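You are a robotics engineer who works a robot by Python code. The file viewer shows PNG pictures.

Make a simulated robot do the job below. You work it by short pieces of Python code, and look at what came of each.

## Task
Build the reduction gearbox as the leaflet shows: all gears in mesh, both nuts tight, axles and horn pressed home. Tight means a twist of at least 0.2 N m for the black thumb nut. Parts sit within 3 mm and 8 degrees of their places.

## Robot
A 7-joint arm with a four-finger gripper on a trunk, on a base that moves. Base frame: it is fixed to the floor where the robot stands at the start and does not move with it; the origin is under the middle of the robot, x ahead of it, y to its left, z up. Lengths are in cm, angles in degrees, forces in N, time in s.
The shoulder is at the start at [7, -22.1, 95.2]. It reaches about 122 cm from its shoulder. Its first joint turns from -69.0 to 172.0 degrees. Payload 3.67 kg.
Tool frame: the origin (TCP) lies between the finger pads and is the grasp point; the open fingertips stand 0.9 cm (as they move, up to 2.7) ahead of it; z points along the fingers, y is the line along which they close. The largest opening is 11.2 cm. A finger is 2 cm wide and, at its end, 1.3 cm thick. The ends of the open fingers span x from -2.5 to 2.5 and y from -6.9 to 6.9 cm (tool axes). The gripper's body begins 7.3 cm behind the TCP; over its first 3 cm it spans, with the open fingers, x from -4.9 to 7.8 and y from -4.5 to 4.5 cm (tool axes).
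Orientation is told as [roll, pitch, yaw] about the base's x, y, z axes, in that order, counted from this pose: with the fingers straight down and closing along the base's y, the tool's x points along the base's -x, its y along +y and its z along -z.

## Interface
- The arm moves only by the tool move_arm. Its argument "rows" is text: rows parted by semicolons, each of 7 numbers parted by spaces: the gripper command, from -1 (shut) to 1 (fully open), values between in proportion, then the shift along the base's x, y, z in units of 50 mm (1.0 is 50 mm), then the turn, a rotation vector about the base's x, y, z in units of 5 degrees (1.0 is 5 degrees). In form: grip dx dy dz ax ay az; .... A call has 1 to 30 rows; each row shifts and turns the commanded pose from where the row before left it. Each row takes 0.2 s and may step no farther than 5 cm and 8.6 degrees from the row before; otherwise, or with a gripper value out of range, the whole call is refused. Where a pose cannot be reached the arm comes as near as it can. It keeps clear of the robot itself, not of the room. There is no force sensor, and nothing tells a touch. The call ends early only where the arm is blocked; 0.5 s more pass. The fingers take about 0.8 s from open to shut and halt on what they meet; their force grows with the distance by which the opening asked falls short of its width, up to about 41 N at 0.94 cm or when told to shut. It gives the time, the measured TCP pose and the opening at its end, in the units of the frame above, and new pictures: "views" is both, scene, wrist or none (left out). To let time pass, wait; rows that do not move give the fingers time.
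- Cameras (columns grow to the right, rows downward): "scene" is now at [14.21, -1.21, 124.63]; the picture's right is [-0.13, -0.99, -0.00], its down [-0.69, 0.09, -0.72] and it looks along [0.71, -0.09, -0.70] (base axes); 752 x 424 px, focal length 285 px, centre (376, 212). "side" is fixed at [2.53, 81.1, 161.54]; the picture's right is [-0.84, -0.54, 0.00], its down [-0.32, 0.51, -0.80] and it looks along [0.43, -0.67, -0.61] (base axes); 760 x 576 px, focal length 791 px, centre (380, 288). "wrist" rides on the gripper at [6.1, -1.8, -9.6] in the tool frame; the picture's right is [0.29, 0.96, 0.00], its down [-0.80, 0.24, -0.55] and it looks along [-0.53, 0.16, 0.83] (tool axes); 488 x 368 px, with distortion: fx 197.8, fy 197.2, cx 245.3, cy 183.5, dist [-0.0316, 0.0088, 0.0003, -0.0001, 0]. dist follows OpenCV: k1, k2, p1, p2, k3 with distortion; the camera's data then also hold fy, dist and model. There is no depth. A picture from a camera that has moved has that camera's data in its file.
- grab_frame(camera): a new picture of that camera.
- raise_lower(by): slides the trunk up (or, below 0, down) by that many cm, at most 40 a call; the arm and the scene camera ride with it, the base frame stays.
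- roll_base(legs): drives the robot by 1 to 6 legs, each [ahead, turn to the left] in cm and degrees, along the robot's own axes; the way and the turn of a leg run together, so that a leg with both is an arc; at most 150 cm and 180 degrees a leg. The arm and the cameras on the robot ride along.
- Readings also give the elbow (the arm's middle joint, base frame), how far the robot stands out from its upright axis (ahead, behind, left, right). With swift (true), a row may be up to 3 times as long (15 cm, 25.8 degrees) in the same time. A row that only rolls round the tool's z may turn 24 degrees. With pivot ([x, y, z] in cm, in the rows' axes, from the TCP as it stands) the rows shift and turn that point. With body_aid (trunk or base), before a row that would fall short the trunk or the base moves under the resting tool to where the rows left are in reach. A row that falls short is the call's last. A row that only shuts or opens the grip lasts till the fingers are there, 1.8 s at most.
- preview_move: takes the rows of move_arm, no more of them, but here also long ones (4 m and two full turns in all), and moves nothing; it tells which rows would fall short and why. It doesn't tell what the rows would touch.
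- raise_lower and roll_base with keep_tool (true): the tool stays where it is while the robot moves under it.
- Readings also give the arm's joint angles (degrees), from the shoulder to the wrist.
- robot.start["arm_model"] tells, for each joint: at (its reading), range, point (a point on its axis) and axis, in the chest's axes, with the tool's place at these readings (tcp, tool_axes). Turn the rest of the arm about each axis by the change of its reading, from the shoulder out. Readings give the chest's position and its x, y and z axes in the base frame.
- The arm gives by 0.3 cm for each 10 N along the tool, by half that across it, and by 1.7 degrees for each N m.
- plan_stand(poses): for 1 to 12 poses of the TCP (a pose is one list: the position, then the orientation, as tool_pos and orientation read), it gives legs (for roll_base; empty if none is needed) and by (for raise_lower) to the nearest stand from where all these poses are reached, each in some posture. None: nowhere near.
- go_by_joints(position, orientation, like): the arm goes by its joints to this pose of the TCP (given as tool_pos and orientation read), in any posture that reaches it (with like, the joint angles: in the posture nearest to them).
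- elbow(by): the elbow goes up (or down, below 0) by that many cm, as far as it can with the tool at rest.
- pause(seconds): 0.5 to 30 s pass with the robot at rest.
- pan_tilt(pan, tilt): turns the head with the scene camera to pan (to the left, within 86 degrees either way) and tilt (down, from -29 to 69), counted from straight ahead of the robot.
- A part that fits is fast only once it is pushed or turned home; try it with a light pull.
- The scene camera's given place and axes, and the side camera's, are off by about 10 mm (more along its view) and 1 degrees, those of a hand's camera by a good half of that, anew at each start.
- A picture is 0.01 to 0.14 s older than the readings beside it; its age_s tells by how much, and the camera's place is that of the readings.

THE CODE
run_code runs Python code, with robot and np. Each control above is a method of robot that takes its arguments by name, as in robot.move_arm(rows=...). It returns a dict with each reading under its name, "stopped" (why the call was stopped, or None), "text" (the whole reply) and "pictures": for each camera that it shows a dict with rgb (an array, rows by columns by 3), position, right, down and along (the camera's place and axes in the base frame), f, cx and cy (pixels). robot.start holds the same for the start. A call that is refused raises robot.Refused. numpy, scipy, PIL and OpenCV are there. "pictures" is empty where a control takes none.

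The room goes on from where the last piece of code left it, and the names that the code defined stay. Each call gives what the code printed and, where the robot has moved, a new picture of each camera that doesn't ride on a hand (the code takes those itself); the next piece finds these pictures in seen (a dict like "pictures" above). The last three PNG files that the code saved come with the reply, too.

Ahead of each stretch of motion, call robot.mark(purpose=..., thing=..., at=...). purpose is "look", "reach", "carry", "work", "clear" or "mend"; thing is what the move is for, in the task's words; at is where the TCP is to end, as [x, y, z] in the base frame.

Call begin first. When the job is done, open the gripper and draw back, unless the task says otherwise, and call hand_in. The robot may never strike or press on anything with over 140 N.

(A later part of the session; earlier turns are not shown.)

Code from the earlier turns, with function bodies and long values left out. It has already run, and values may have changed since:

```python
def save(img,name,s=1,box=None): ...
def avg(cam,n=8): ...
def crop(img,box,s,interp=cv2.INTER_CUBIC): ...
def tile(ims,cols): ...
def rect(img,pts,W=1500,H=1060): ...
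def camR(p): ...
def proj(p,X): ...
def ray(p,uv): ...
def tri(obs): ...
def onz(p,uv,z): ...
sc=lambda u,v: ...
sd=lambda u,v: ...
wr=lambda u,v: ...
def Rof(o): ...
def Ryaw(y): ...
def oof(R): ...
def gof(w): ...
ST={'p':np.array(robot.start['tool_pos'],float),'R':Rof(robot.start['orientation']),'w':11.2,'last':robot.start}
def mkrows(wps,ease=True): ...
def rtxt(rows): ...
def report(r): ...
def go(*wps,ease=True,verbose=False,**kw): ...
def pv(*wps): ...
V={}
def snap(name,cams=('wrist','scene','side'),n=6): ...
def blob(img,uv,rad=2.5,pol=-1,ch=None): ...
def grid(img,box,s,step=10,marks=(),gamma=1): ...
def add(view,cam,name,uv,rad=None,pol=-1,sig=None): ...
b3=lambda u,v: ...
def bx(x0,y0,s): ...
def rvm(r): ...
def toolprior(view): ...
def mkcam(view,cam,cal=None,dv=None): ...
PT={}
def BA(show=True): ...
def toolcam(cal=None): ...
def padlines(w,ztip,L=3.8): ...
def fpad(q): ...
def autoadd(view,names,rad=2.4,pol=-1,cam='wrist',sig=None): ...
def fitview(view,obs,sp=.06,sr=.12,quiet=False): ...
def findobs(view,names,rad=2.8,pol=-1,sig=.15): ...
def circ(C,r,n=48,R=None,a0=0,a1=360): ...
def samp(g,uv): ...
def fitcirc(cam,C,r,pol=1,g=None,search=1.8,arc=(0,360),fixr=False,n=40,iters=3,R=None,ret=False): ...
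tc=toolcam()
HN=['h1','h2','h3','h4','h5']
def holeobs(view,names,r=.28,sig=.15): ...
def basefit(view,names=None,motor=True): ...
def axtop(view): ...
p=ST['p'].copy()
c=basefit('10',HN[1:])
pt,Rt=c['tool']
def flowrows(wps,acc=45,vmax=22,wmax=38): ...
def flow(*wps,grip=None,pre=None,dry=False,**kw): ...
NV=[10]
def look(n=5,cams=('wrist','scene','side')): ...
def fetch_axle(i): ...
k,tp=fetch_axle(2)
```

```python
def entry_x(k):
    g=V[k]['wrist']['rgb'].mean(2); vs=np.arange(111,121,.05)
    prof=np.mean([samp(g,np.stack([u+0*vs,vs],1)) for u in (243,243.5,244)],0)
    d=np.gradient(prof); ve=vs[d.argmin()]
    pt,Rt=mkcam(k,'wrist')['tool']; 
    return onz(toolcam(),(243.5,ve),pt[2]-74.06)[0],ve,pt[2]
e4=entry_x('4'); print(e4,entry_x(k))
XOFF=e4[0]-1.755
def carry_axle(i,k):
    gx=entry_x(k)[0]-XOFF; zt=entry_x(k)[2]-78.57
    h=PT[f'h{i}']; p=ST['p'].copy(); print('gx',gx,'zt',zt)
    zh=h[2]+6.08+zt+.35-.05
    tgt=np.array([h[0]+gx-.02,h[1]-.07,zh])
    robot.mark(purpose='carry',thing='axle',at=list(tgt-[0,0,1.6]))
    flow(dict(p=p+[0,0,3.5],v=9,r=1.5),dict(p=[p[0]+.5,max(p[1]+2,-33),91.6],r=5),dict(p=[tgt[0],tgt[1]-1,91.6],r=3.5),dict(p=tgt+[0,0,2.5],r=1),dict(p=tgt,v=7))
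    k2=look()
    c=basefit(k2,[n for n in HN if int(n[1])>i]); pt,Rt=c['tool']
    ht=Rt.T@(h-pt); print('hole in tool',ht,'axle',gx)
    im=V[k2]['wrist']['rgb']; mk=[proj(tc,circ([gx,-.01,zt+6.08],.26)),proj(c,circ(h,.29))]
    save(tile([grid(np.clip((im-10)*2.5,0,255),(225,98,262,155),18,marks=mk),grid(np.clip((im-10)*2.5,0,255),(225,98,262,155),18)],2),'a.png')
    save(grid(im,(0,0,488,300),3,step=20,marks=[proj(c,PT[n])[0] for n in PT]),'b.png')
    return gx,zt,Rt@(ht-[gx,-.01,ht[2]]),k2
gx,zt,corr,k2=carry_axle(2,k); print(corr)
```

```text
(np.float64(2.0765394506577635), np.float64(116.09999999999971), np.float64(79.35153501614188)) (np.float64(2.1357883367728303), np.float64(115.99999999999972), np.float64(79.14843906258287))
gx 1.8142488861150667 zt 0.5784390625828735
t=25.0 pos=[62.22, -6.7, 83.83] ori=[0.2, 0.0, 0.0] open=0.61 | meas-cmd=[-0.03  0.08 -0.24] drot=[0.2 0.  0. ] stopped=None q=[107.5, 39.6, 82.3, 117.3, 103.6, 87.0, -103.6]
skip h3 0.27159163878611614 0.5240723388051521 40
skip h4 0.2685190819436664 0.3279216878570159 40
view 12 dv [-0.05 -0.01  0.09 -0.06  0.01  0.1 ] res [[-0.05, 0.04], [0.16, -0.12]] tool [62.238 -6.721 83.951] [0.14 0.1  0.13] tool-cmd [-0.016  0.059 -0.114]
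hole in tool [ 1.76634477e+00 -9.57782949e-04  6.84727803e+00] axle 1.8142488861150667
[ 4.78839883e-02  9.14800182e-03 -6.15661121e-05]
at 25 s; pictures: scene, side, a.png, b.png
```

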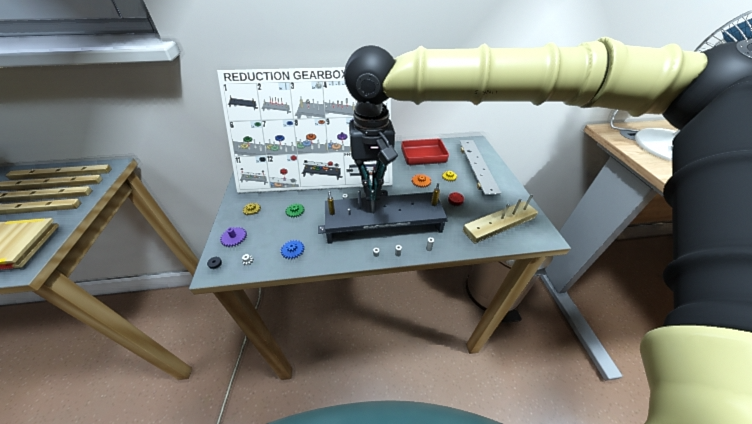

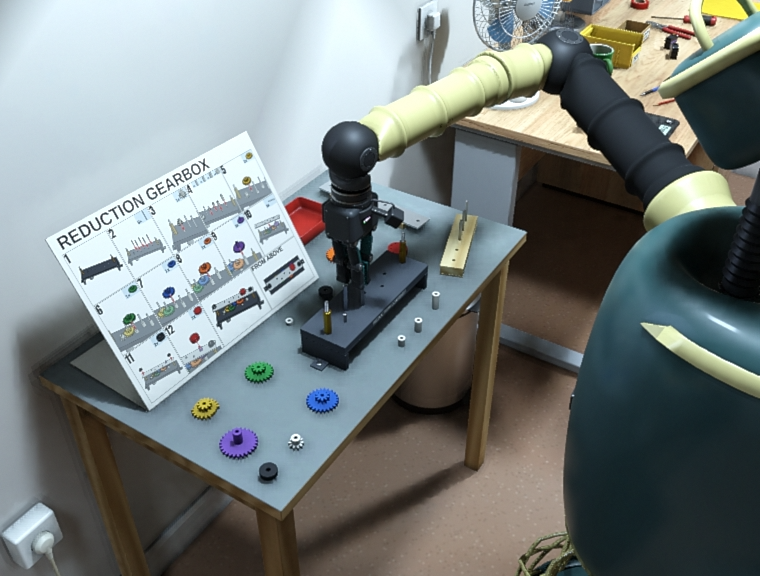

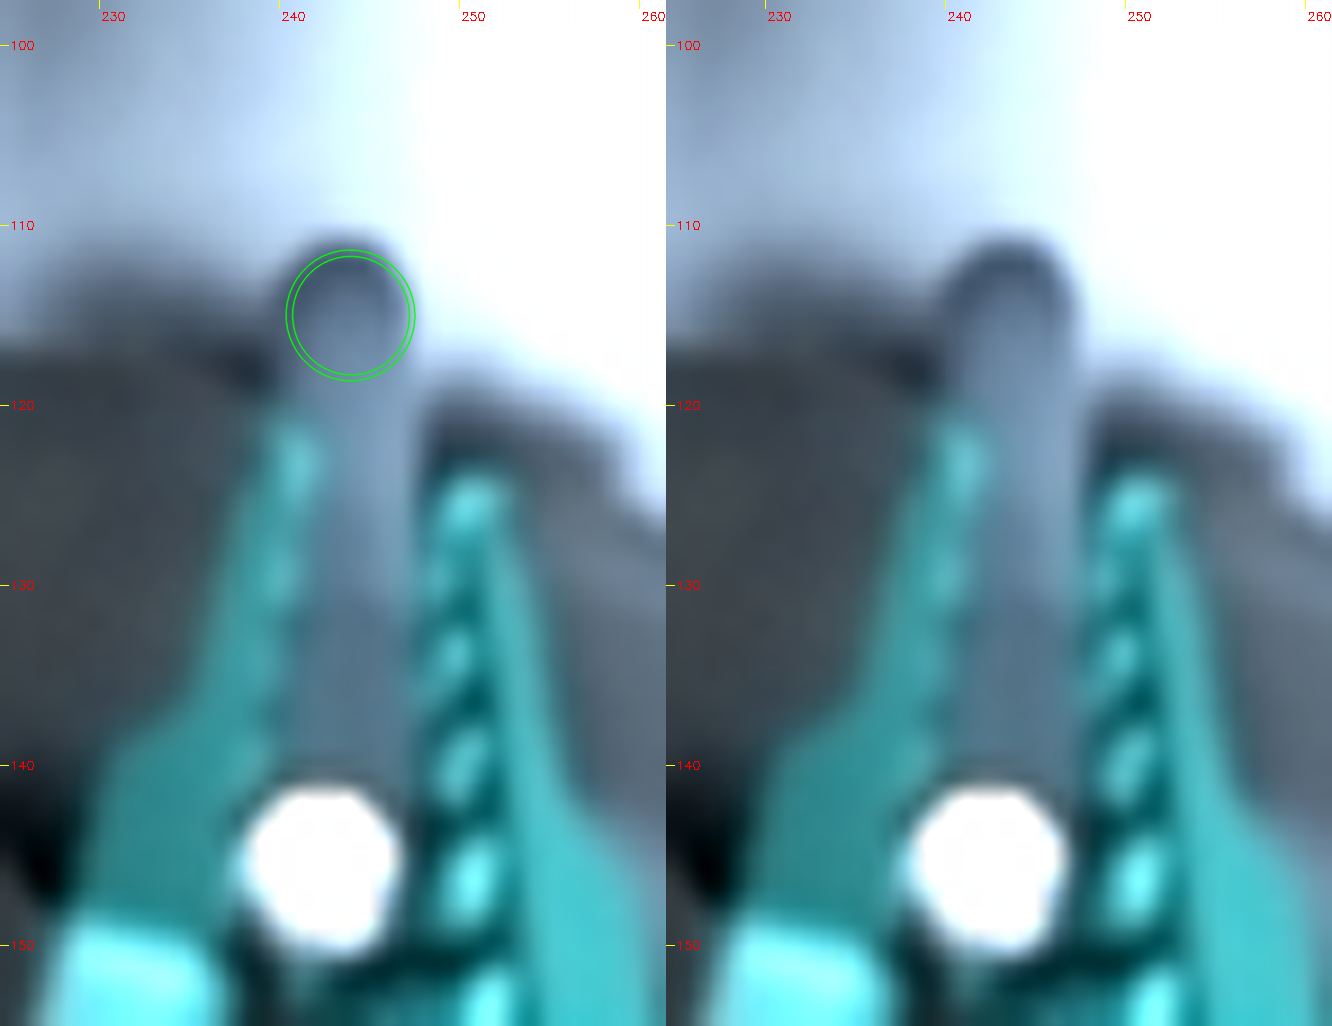

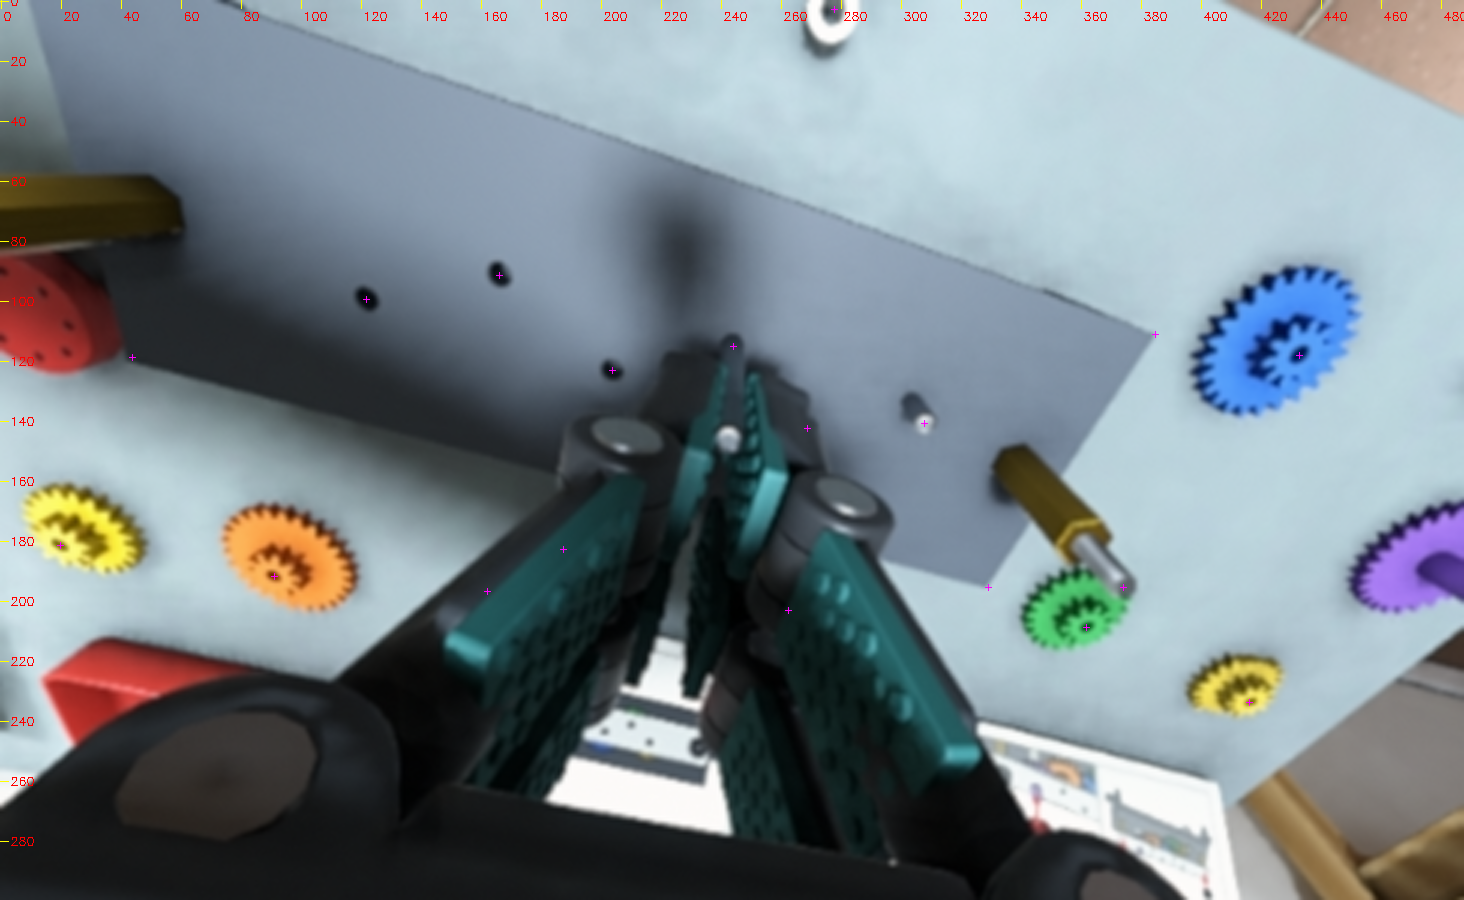

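```python
def holeobs(view,names,r=.285,sig=.15):
    c=mkcam(view,'wrist'); out=[]; g0=c['rgb'].mean(2)
    for n in names:
        uv=proj(c,PT[n])[0]
        if not(8<uv[0]<480 and 8<uv[1]<300): continue
        bg=np.median(samp(g0,proj(c,circ(PT[n],.5))))
        C,rr,sd_,k=fitcirc(c,PT[n],r,ret=True,search=2.2,g=np.maximum(g0,bg*.55))
        if k>25 and sd_<.3 and abs(rr-r)<.06: out.append((PT[n],proj(c,C)[0],sig))
        else: print('skip',n,rr,sd_,k)
    return out
def zread():
    r=ST['last']; return r['tool_pos'][2]
def press_axle(zt,corr):
    p=ST['p'].copy(); p[:2]+=corr[:2]; zs=82.0+zt
    robot.mark(purpose='work',thing='axle',at=[p[0],p[1],zs])
    go(dict(p=p-[0,0,.05],v=2),dict(p=[p[0],p[1],zs+.3],v=2.5),ease=False)
    give=zread()-ST['p'][2]
    if give>.3: print('NOT IN, give',give); return False
    go(dict(p=[p[0],p[1],zs-1.15],v=2.5),ease=False)
    z1=zread(); print('seat z',z1-zt,'give',z1-ST['p'][2])
    go(dict(p=[p[0],p[1],zs+.15],v=4),ease=False)
    print('pull give',zread()-ST['p'][2])
    return zread()-zs<.02 and z1-zs<.1
print(press_axle(zt,np.array([.01,0])))
k=look(); c=basefit(k,['h3','h4','h5']); pt,Rt=c['tool']; print('hole in tool',Rt.T@(PT['h2']-pt),'top z',pt[2]-zt)
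```

```text
t=26.0 pos=[62.39, -6.75, 82.8] ori=[0.3, 0.1, 0.0] open=0.61 | meas-cmd=[ 0.13  0.03 -0.08] drot=[ 0.3  0.1 -0. ] stopped=None q=[106.9, 39.7, 81.8, 117.5, 102.9, 86.3, -103.6]
t=27.0 pos=[62.21, -6.76, 82.49] ori=[0.4, 0.5, 0.0] open=0.61 | meas-cmd=[-0.05  0.02  1.06] drot=[ 0.4  0.5 -0. ] stopped=None q=[106.7, 39.6, 81.5, 117.2, 103.0, 86.1, -103.8]
seat z 81.91156093741712 give 1.061560937417127
t=27.6 pos=[62.18, -6.77, 82.51] ori=[0.2, 0.2, -0.1] open=0.61 | meas-cmd=[-0.08  0.01 -0.22] drot=[ 0.2  0.2 -0.1] stopped=None q=[107.0, 39.7, 81.4, 117.5, 102.9, 86.0, -103.5]
pull give -0.21843906258287404
True
view 13 dv [-0.06  0.06 -0.    0.03  0.05  0.01] res [[0.04, -0.33], [-0.02, 0.04], [-0.01, 0.08], [0.06, 0.23]] tool [62.253 -6.709 82.573] [0.18 0.26 0.02] tool-cmd [-0.011  0.07  -0.156]
hole in tool [ 1.76806475 -0.01631967  5.4734664 ] top z 81.99426193211383
at 28 s; pictures: scene, side
```

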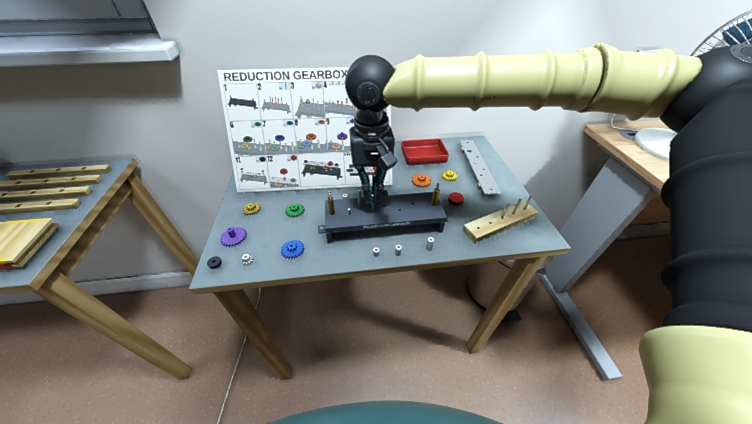

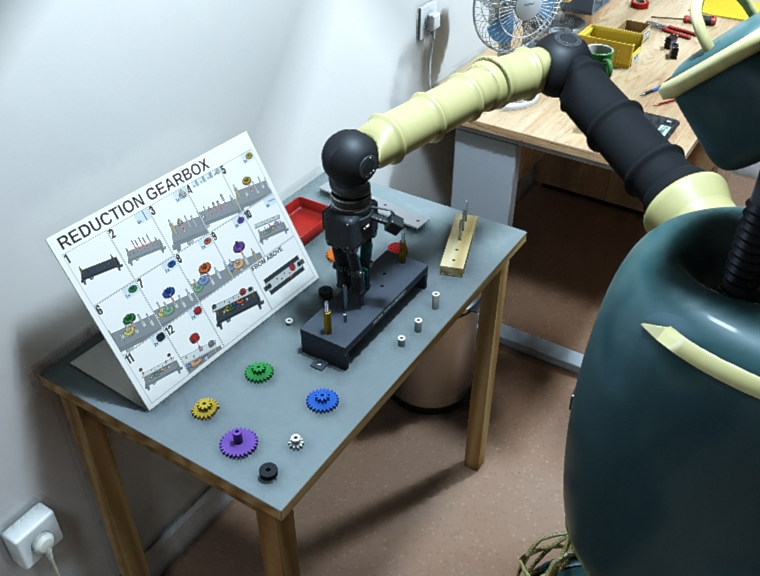

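```python
def fetch_axle(i):
    a=PT[f'ax{i}']; p=ST['p'].copy()
    robot.mark(purpose='clear',thing='axle',at=[p[0],p[1],87.3])
    robot.move_arm(rows=rtxt([[gof(1.3),0,0,-.03,0,0,0],[gof(1.3),0,0,0,0,0,0]])); ST['p'][2]-=.15; ST['w']=1.3
    robot.mark(purpose='reach',thing='axle',at=[a[0]+1.8,a[1],79.2])
    flow(dict(p=[p[0],p[1],87.6],v=14,r=2),dict(p=[a[0]+2.5,min(-25,a[1]+6),87.6],r=5,w=1.9),dict(p=[a[0]+1.78,a[1]-.1,84],r=2),dict(p=[a[0]+1.78,a[1]-.1,79.25],w=1.6,v=9),grip=0)
    k=look()
    save(grid(V[k]['wrist']['rgb'],(170,80,320,200),6),'c.png')
    print(k,entry_x(k))
    assert .5<ST['last']['opening']<.7
    return k
k=fetch_axle(3)
gx,zt,corr,k2=carry_axle(3,k); print(corr)
```

```text
t=31.7 pos=[59.39, -37.47, 79.27] ori=[0.3, 0.1, -0.1] open=0.59 | meas-cmd=[-0.09  0.02  0.02] drot=[ 0.3  0.1 -0.1] stopped=None q=[107.5, 73.2, 77.9, 122.0, 96.9, 91.2, -131.6]
14 (np.float64(1.9915561299901738), np.float64(117.59999999999962), np.float64(79.27666251198106))
gx 1.6700166793324103 zt 0.7066625119810652
t=34.8 pos=[63.75, -9.63, 83.96] ori=[0.1, 0.1, -0.1] open=0.59 | meas-cmd=[ 0.04  0.15 -0.23] drot=[ 0.1  0.1 -0.1] stopped=None q=[108.0, 42.3, 81.6, 116.3, 103.7, 87.6, -107.3]
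view 15 dv [-0.04 -0.03 -0.02  0.03  0.02  0.04] res [[-0.18, -0.0], [0.13, -0.02], [0.09, -0.01]] tool [63.646 -9.714 84.044] [0.18 0.1  0.1 ] tool-cmd [-0.067  0.062 -0.145]
hole in tool [ 1.5701909  -0.01037253  6.94480593] axle 1.6700166793324103
[ 0.09982612 -0.00019131 -0.00018277]
at 35 s; pictures: scene, side, c.png, a.png, b.png
```

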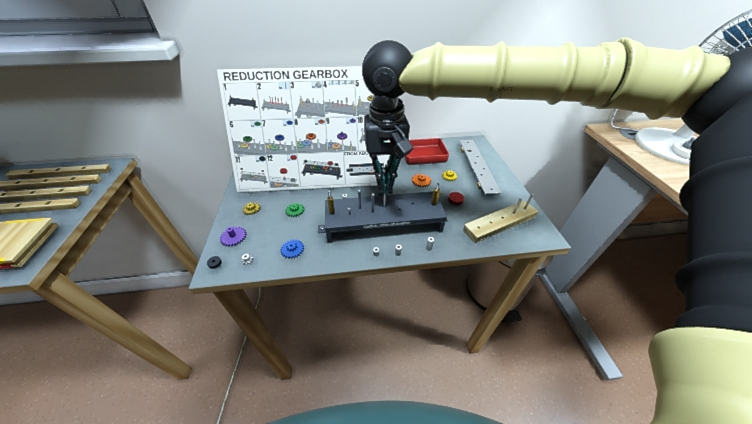

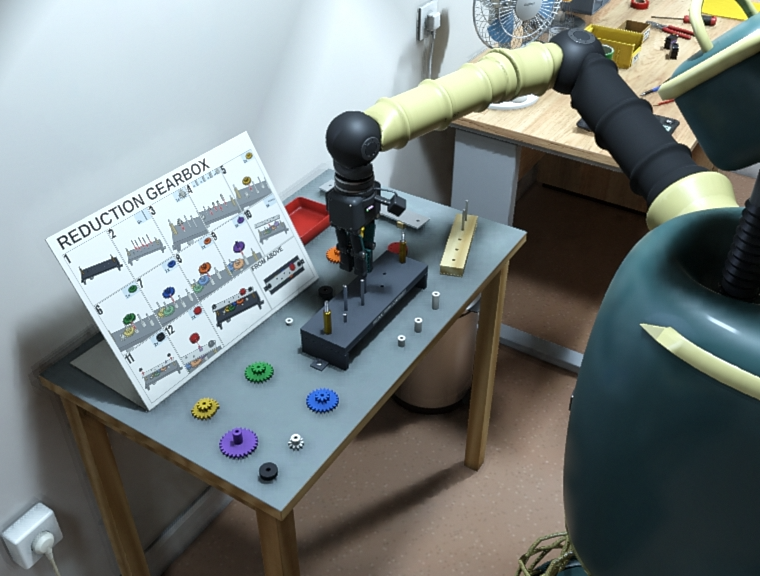

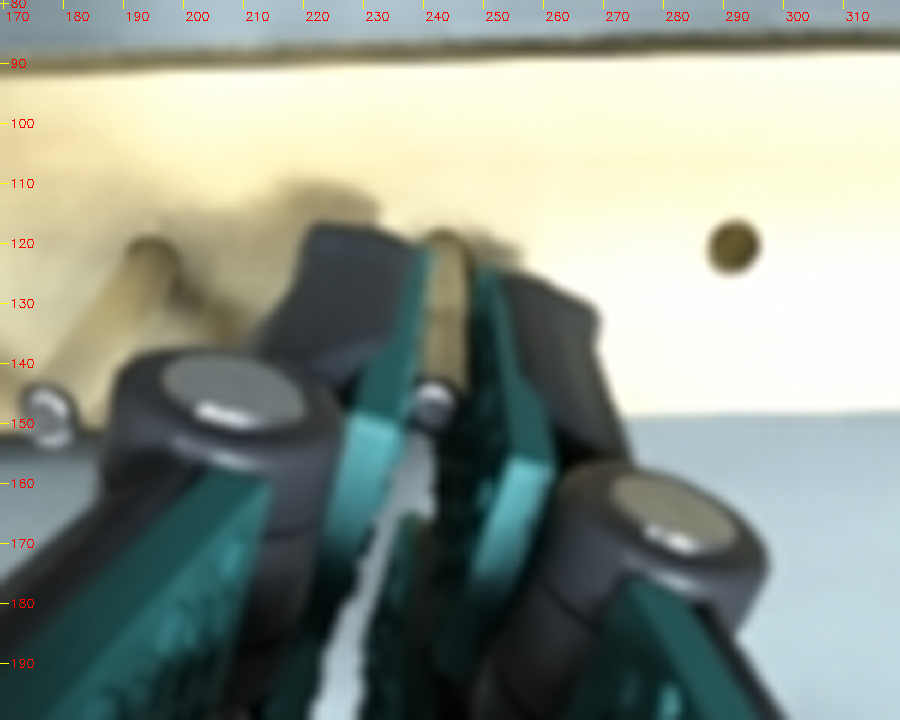

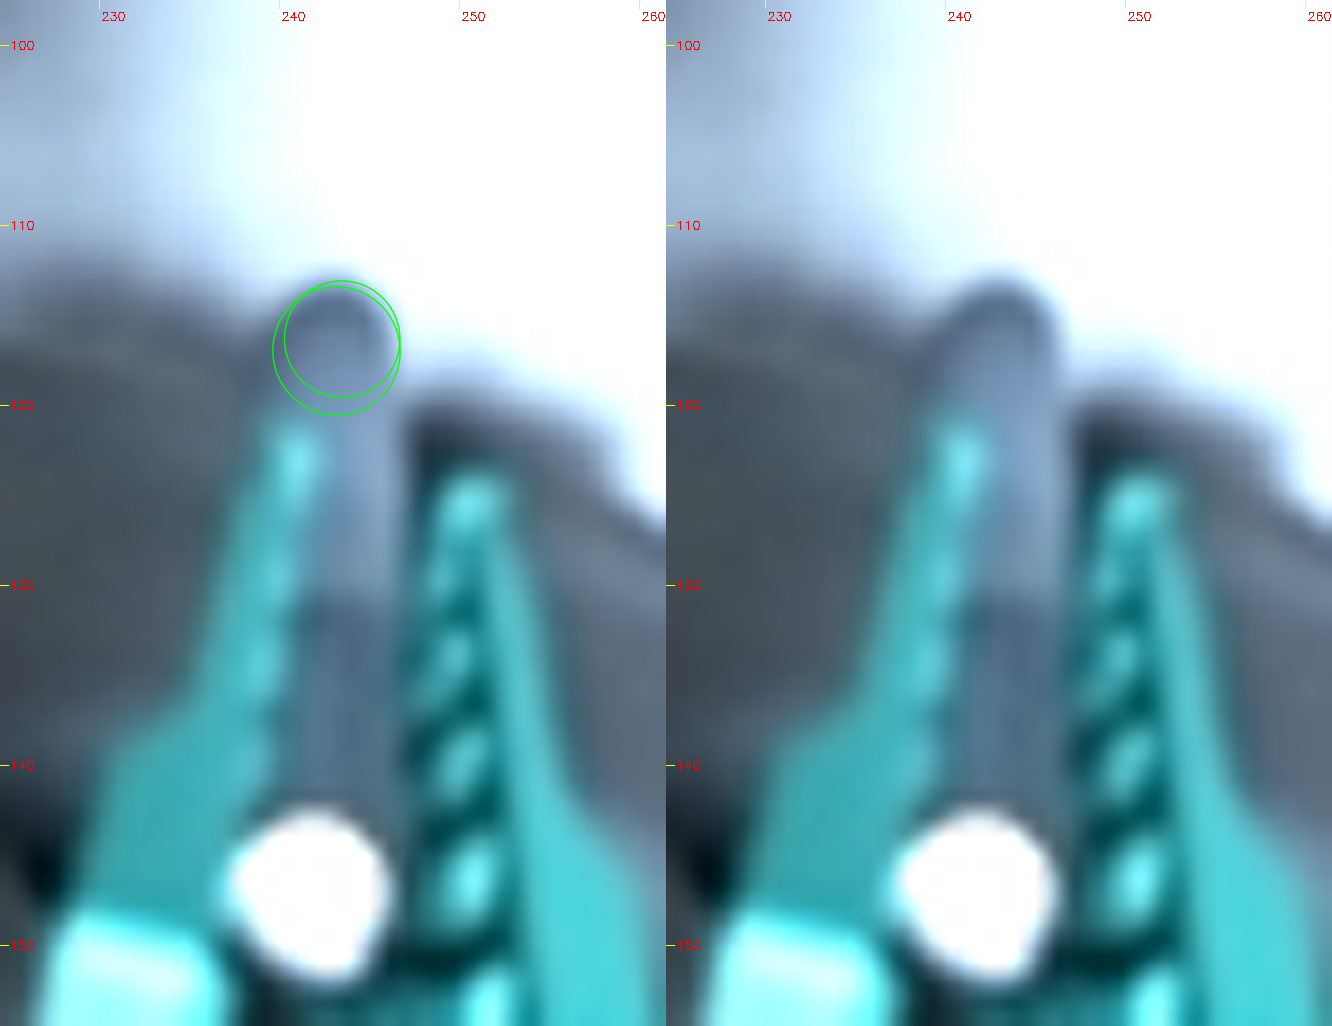

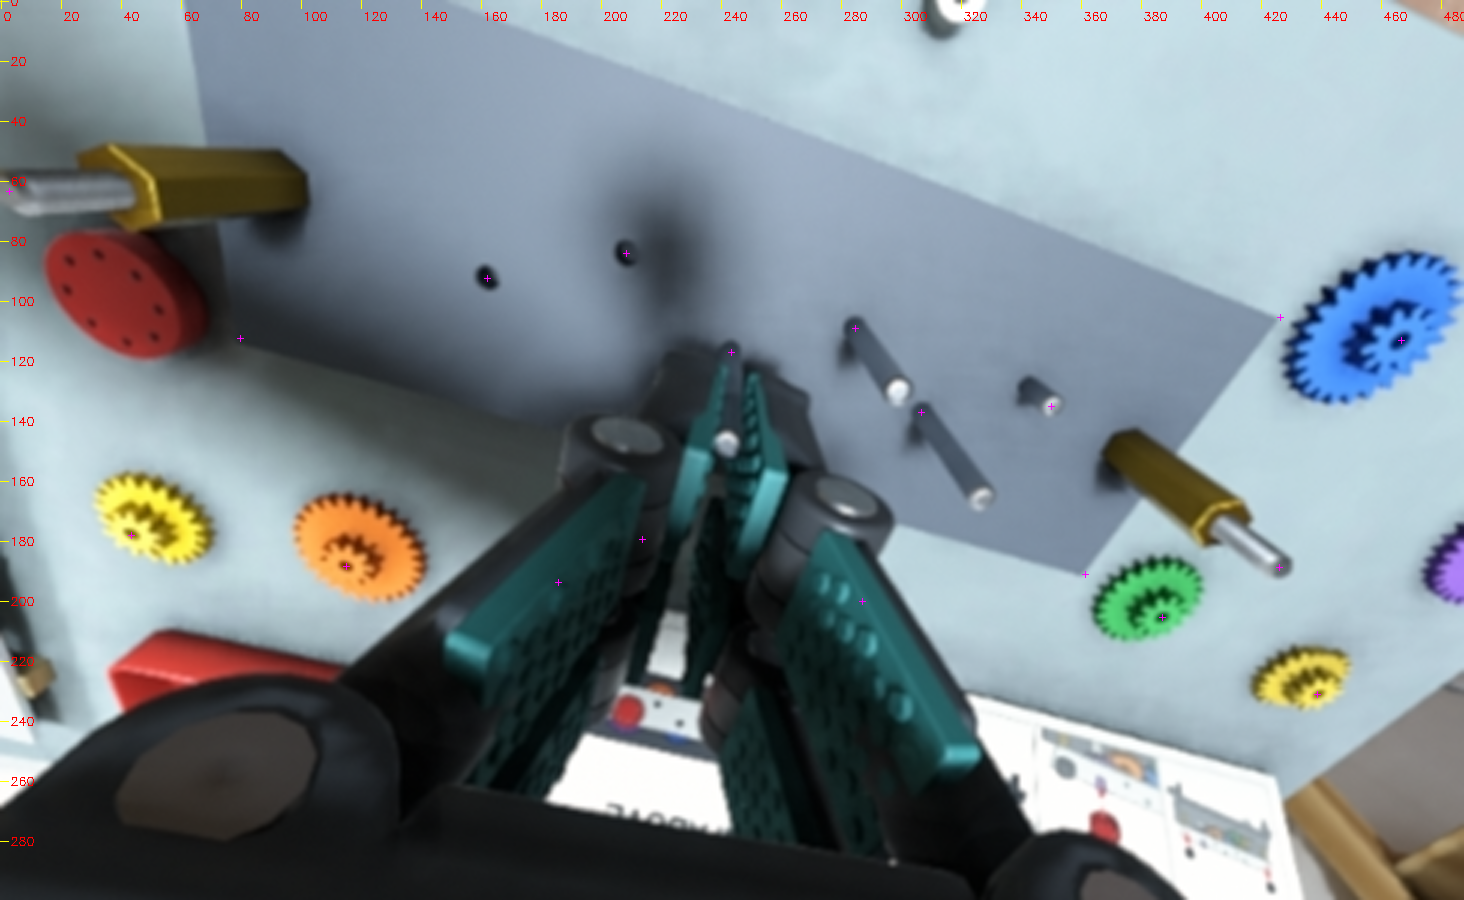

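```python
ok=press_axle(zt,np.array([.06,0])); print(ok)
k=look(); c=basefit(k,['h4','h5']); pt,Rt=c['tool']; print('hole in tool',Rt.T@(PT['h3']-pt),'top z',pt[2]-zt)
if ok:
    k=fetch_axle(4)
    gx,zt,corr,k2=carry_axle(4,k); print(corr)
```

```text
t=35.8 pos=[63.7, -9.72, 82.96] ori=[0.1, 0.1, -0.1] open=0.59 | meas-cmd=[-0.07  0.06 -0.05] drot=[ 0.1  0.1 -0.1] stopped=None q=[107.4, 42.3, 81.1, 116.4, 102.9, 86.9, -107.3]
t=36.8 pos=[63.81, -9.7, 82.58] ori=[0.2, 0.5, -0.2] open=0.59 | meas-cmd=[0.04 0.08 1.02] drot=[ 0.2  0.5 -0.2] stopped=None q=[107.2, 42.3, 80.8, 116.2, 103.0, 86.7, -107.5]
seat z 81.87333748801893 give 1.0233374880189388
t=37.5 pos=[63.81, -9.69, 82.58] ori=[-0.1, 0.4, 0.1] open=0.59 | meas-cmd=[ 0.04  0.09 -0.28] drot=[-0.1  0.4  0.1] stopped=None q=[107.5, 42.2, 80.7, 116.4, 103.0, 86.7, -107.4]
pull give -0.2766625119810726
True
view 16 dv [-0.07 -0.01  0.04  0.08  0.04  0.  ] res [[-0.2, 0.02], [0.12, -0.06], [0.19, 0.08]] tool [63.737 -9.699 82.692] [0.07 0.45 0.1 ] tool-cmd [-0.037  0.077 -0.164]
hole in tool [ 1.6292064  -0.01101573  5.60328091] top z 81.98562585753378
t=41.7 pos=[60.79, -40.89, 79.1] ori=[-0.1, 0.1, 0.3] open=0.59 | meas-cmd=[ 0.15  0.05 -0.15] drot=[-0.1  0.1  0.3] stopped=None q=[108.8, 74.6, 76.4, 118.9, 96.5, 91.8, -136.4]
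17 (np.float64(2.157109557301521), np.float64(115.74999999999973), np.float64(79.13213599813182))
gx 1.8355701066437575 zt 0.5621359981318221
t=44.7 pos=[62.28, -13.0, 84.1] ori=[-0.1, 0.0, 0.3] open=0.59 | meas-cmd=[-0.01  0.01  0.05] drot=[-0.1 -0.   0.3] stopped=None q=[110.5, 46.1, 79.6, 118.9, 104.5, 87.4, -109.0]
view 18 dv [-0.06  0.04  0.06  0.05  0.03  0.03] res [[-0.02, -0.01], [0.13, 0.01]] tool [ 62.251 -12.947  84.188] [-0.06  0.1   0.29] tool-cmd [-0.038  0.063  0.137]
hole in tool [1.76562932 0.02368025 7.08164658] axle 1.8355701066437575
[ 0.06976697  0.03403848 -0.0001534 ]
at 45 s; pictures: scene, side, c.png, a.png, b.png
```

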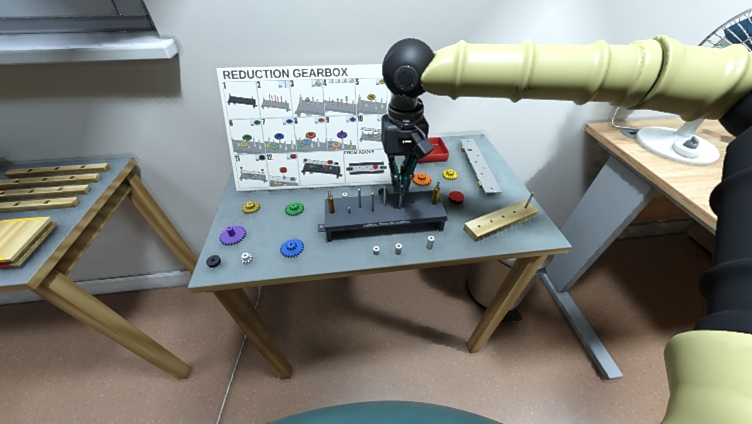

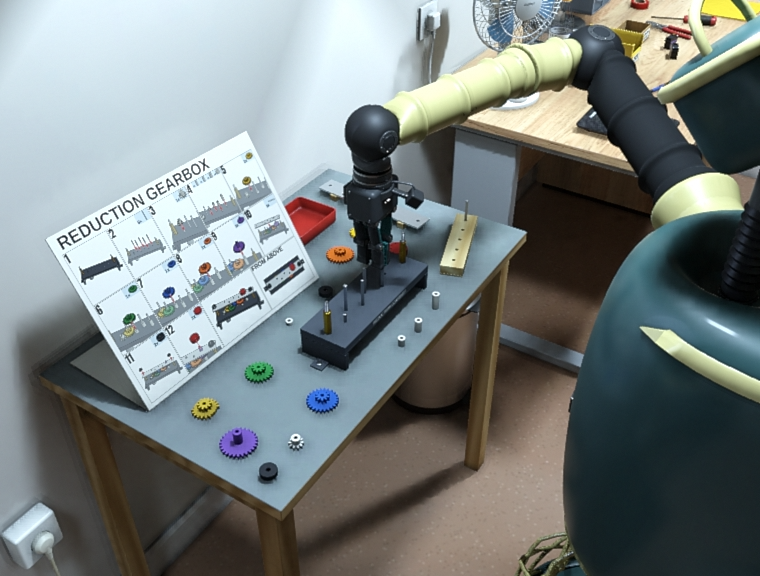

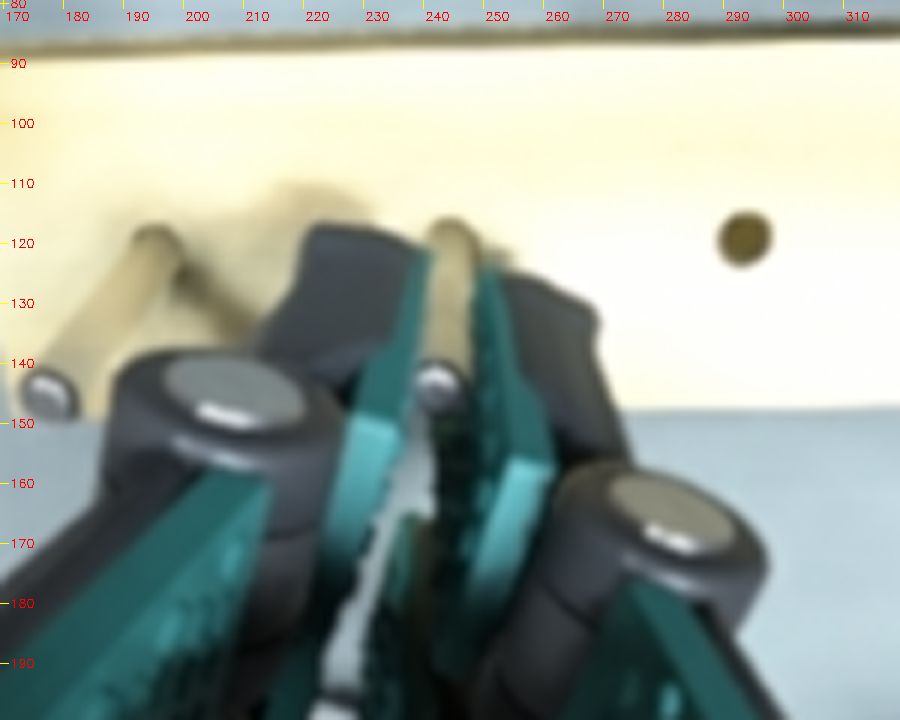

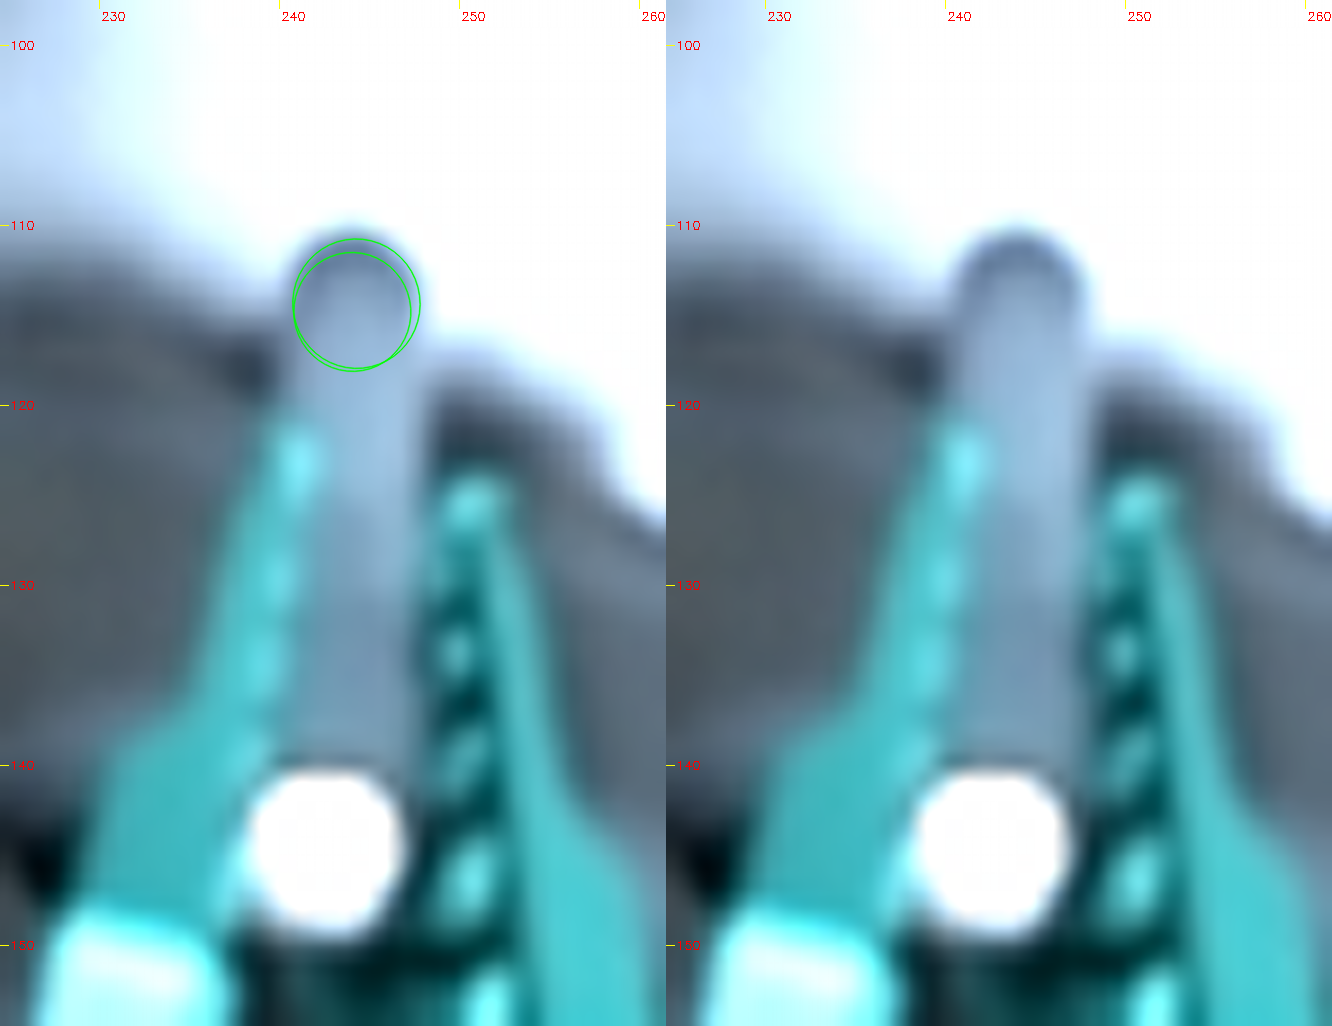

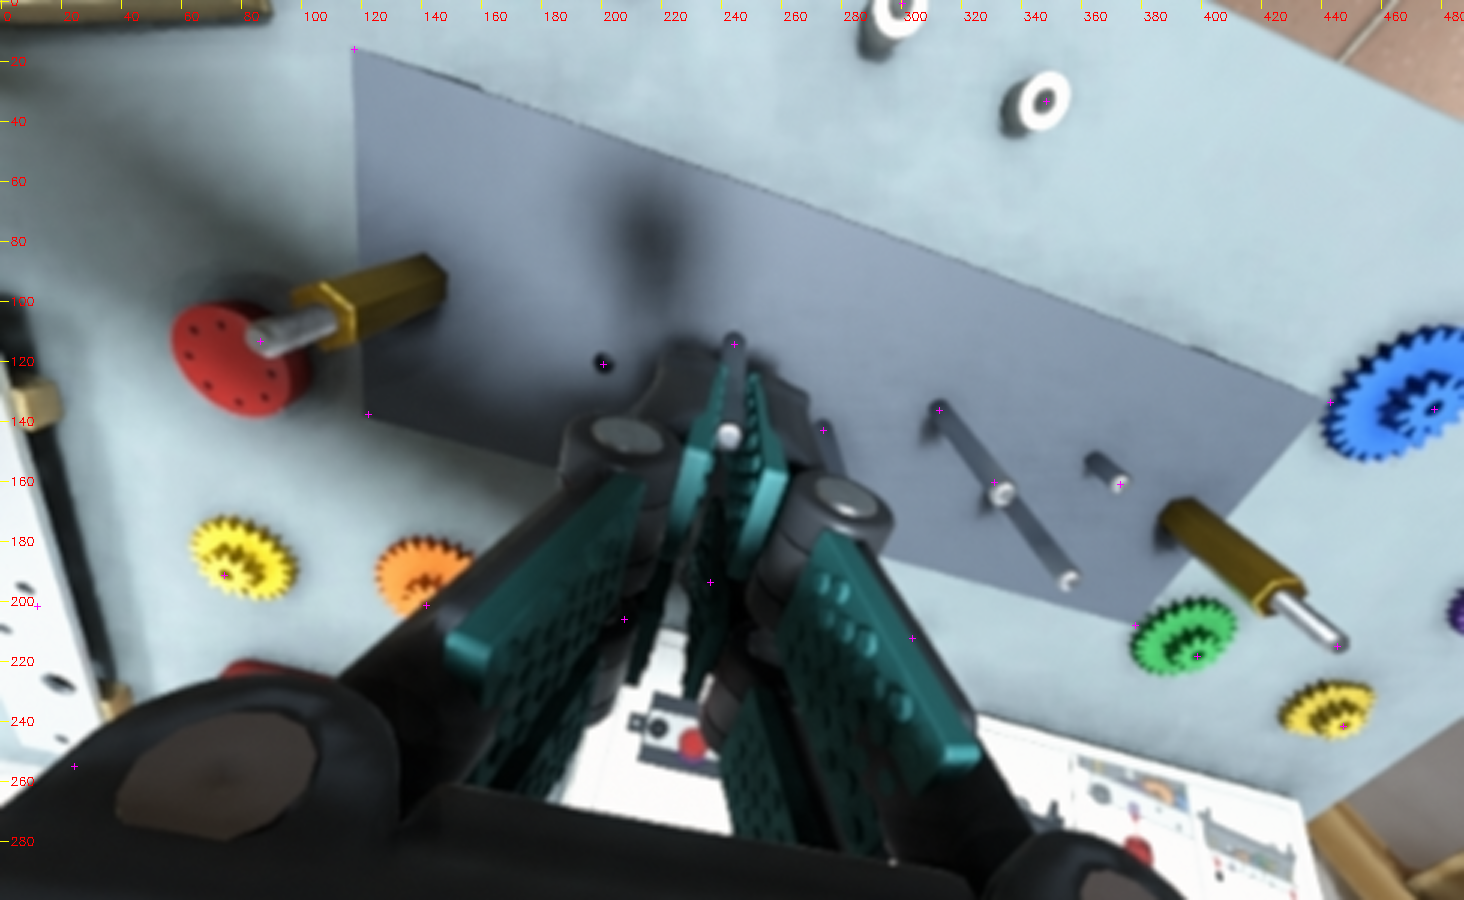

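```python
ok=press_axle(zt,np.array([.03,0.02])); print(ok)
k=look(); c=basefit(k,['h5']); pt,Rt=c['tool']; print('hole in tool',Rt.T@(PT['h4']-pt),'top z',pt[2]-zt)
if ok:
    k=fetch_axle(5); KA5=k
    gx,zt,corr,k2=carry_axle(5,k); print(corr)
```

```text
t=45.9 pos=[62.22, -12.86, 82.85] ori=[-0.2, 0.1, 0.3] open=0.59 | meas-cmd=[-0.1   0.13 -0.01] drot=[-0.2  0.1  0.3] stopped=None q=[109.8, 46.0, 78.9, 119.2, 103.5, 86.5, -108.8]
t=46.9 pos=[62.37, -12.91, 82.44] ori=[-0.2, 0.7, 0.2] open=0.59 | meas-cmd=[0.05 0.08 1.03] drot=[-0.2  0.7  0.2] stopped=None q=[109.5, 45.9, 78.6, 118.8, 103.7, 86.4, -109.2]
seat z 81.87786400186818 give 1.0278640018681813
t=47.5 pos=[62.37, -12.91, 82.45] ori=[-0.2, 0.3, 0.2] open=0.59 | meas-cmd=[ 0.05  0.08 -0.26] drot=[-0.2  0.3  0.2] stopped=None q=[109.1, 46.1, 79.3, 119.0, 103.4, 86.8, -108.9]
pull give -0.262135998131825
True
view 19 dv [-0.08  0.04  0.06  0.04  0.02  0.06] res [[-0.02, 0.0], [0.14, -0.03]] tool [ 62.279 -12.903  82.56 ] [-0.16  0.42  0.33] tool-cmd [-0.04   0.086 -0.152]
hole in tool [ 1.76580994 -0.01095158  5.4640113 ] top z 81.9983130711556
t=52.2 pos=[61.84, -44.39, 79.13] ori=[0.3, -0.1, 0.0] open=0.61 | meas-cmd=[-0.02 -0.01 -0.12] drot=[ 0.3 -0.1  0. ] stopped=None q=[110.3, 76.1, 74.7, 115.7, 96.4, 91.9, -141.0]
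20 (np.float64(2.157392066203954), np.float64(115.69999999999973), np.float64(79.1443972137881))
gx 1.8358526155461905 zt 0.574397213788103
t=55.1 pos=[63.78, -16.17, 83.96] ori=[0.3, -0.1, 0.0] open=0.61 | meas-cmd=[-0.1   0.17 -0.09] drot=[ 0.3 -0.1  0. ] stopped=None q=[110.4, 49.1, 79.0, 117.6, 103.8, 87.8, -113.0]
view 21 dv [ 0.   -0.01 -0.01 -0.01 -0.   -0.  ] res [[-0.02, -0.01]] tool [ 63.75  -16.211  83.996] [ 0.22 -0.03  0.04] tool-cmd [-0.135  0.125 -0.059]
hole in tool [ 1.68522472 -0.08071022  6.89457256] axle 1.8358526155461905
[ 0.15067947 -0.07060002 -0.0001871 ]
at 55 s; pictures: scene, side, c.png, a.png, b.png
```

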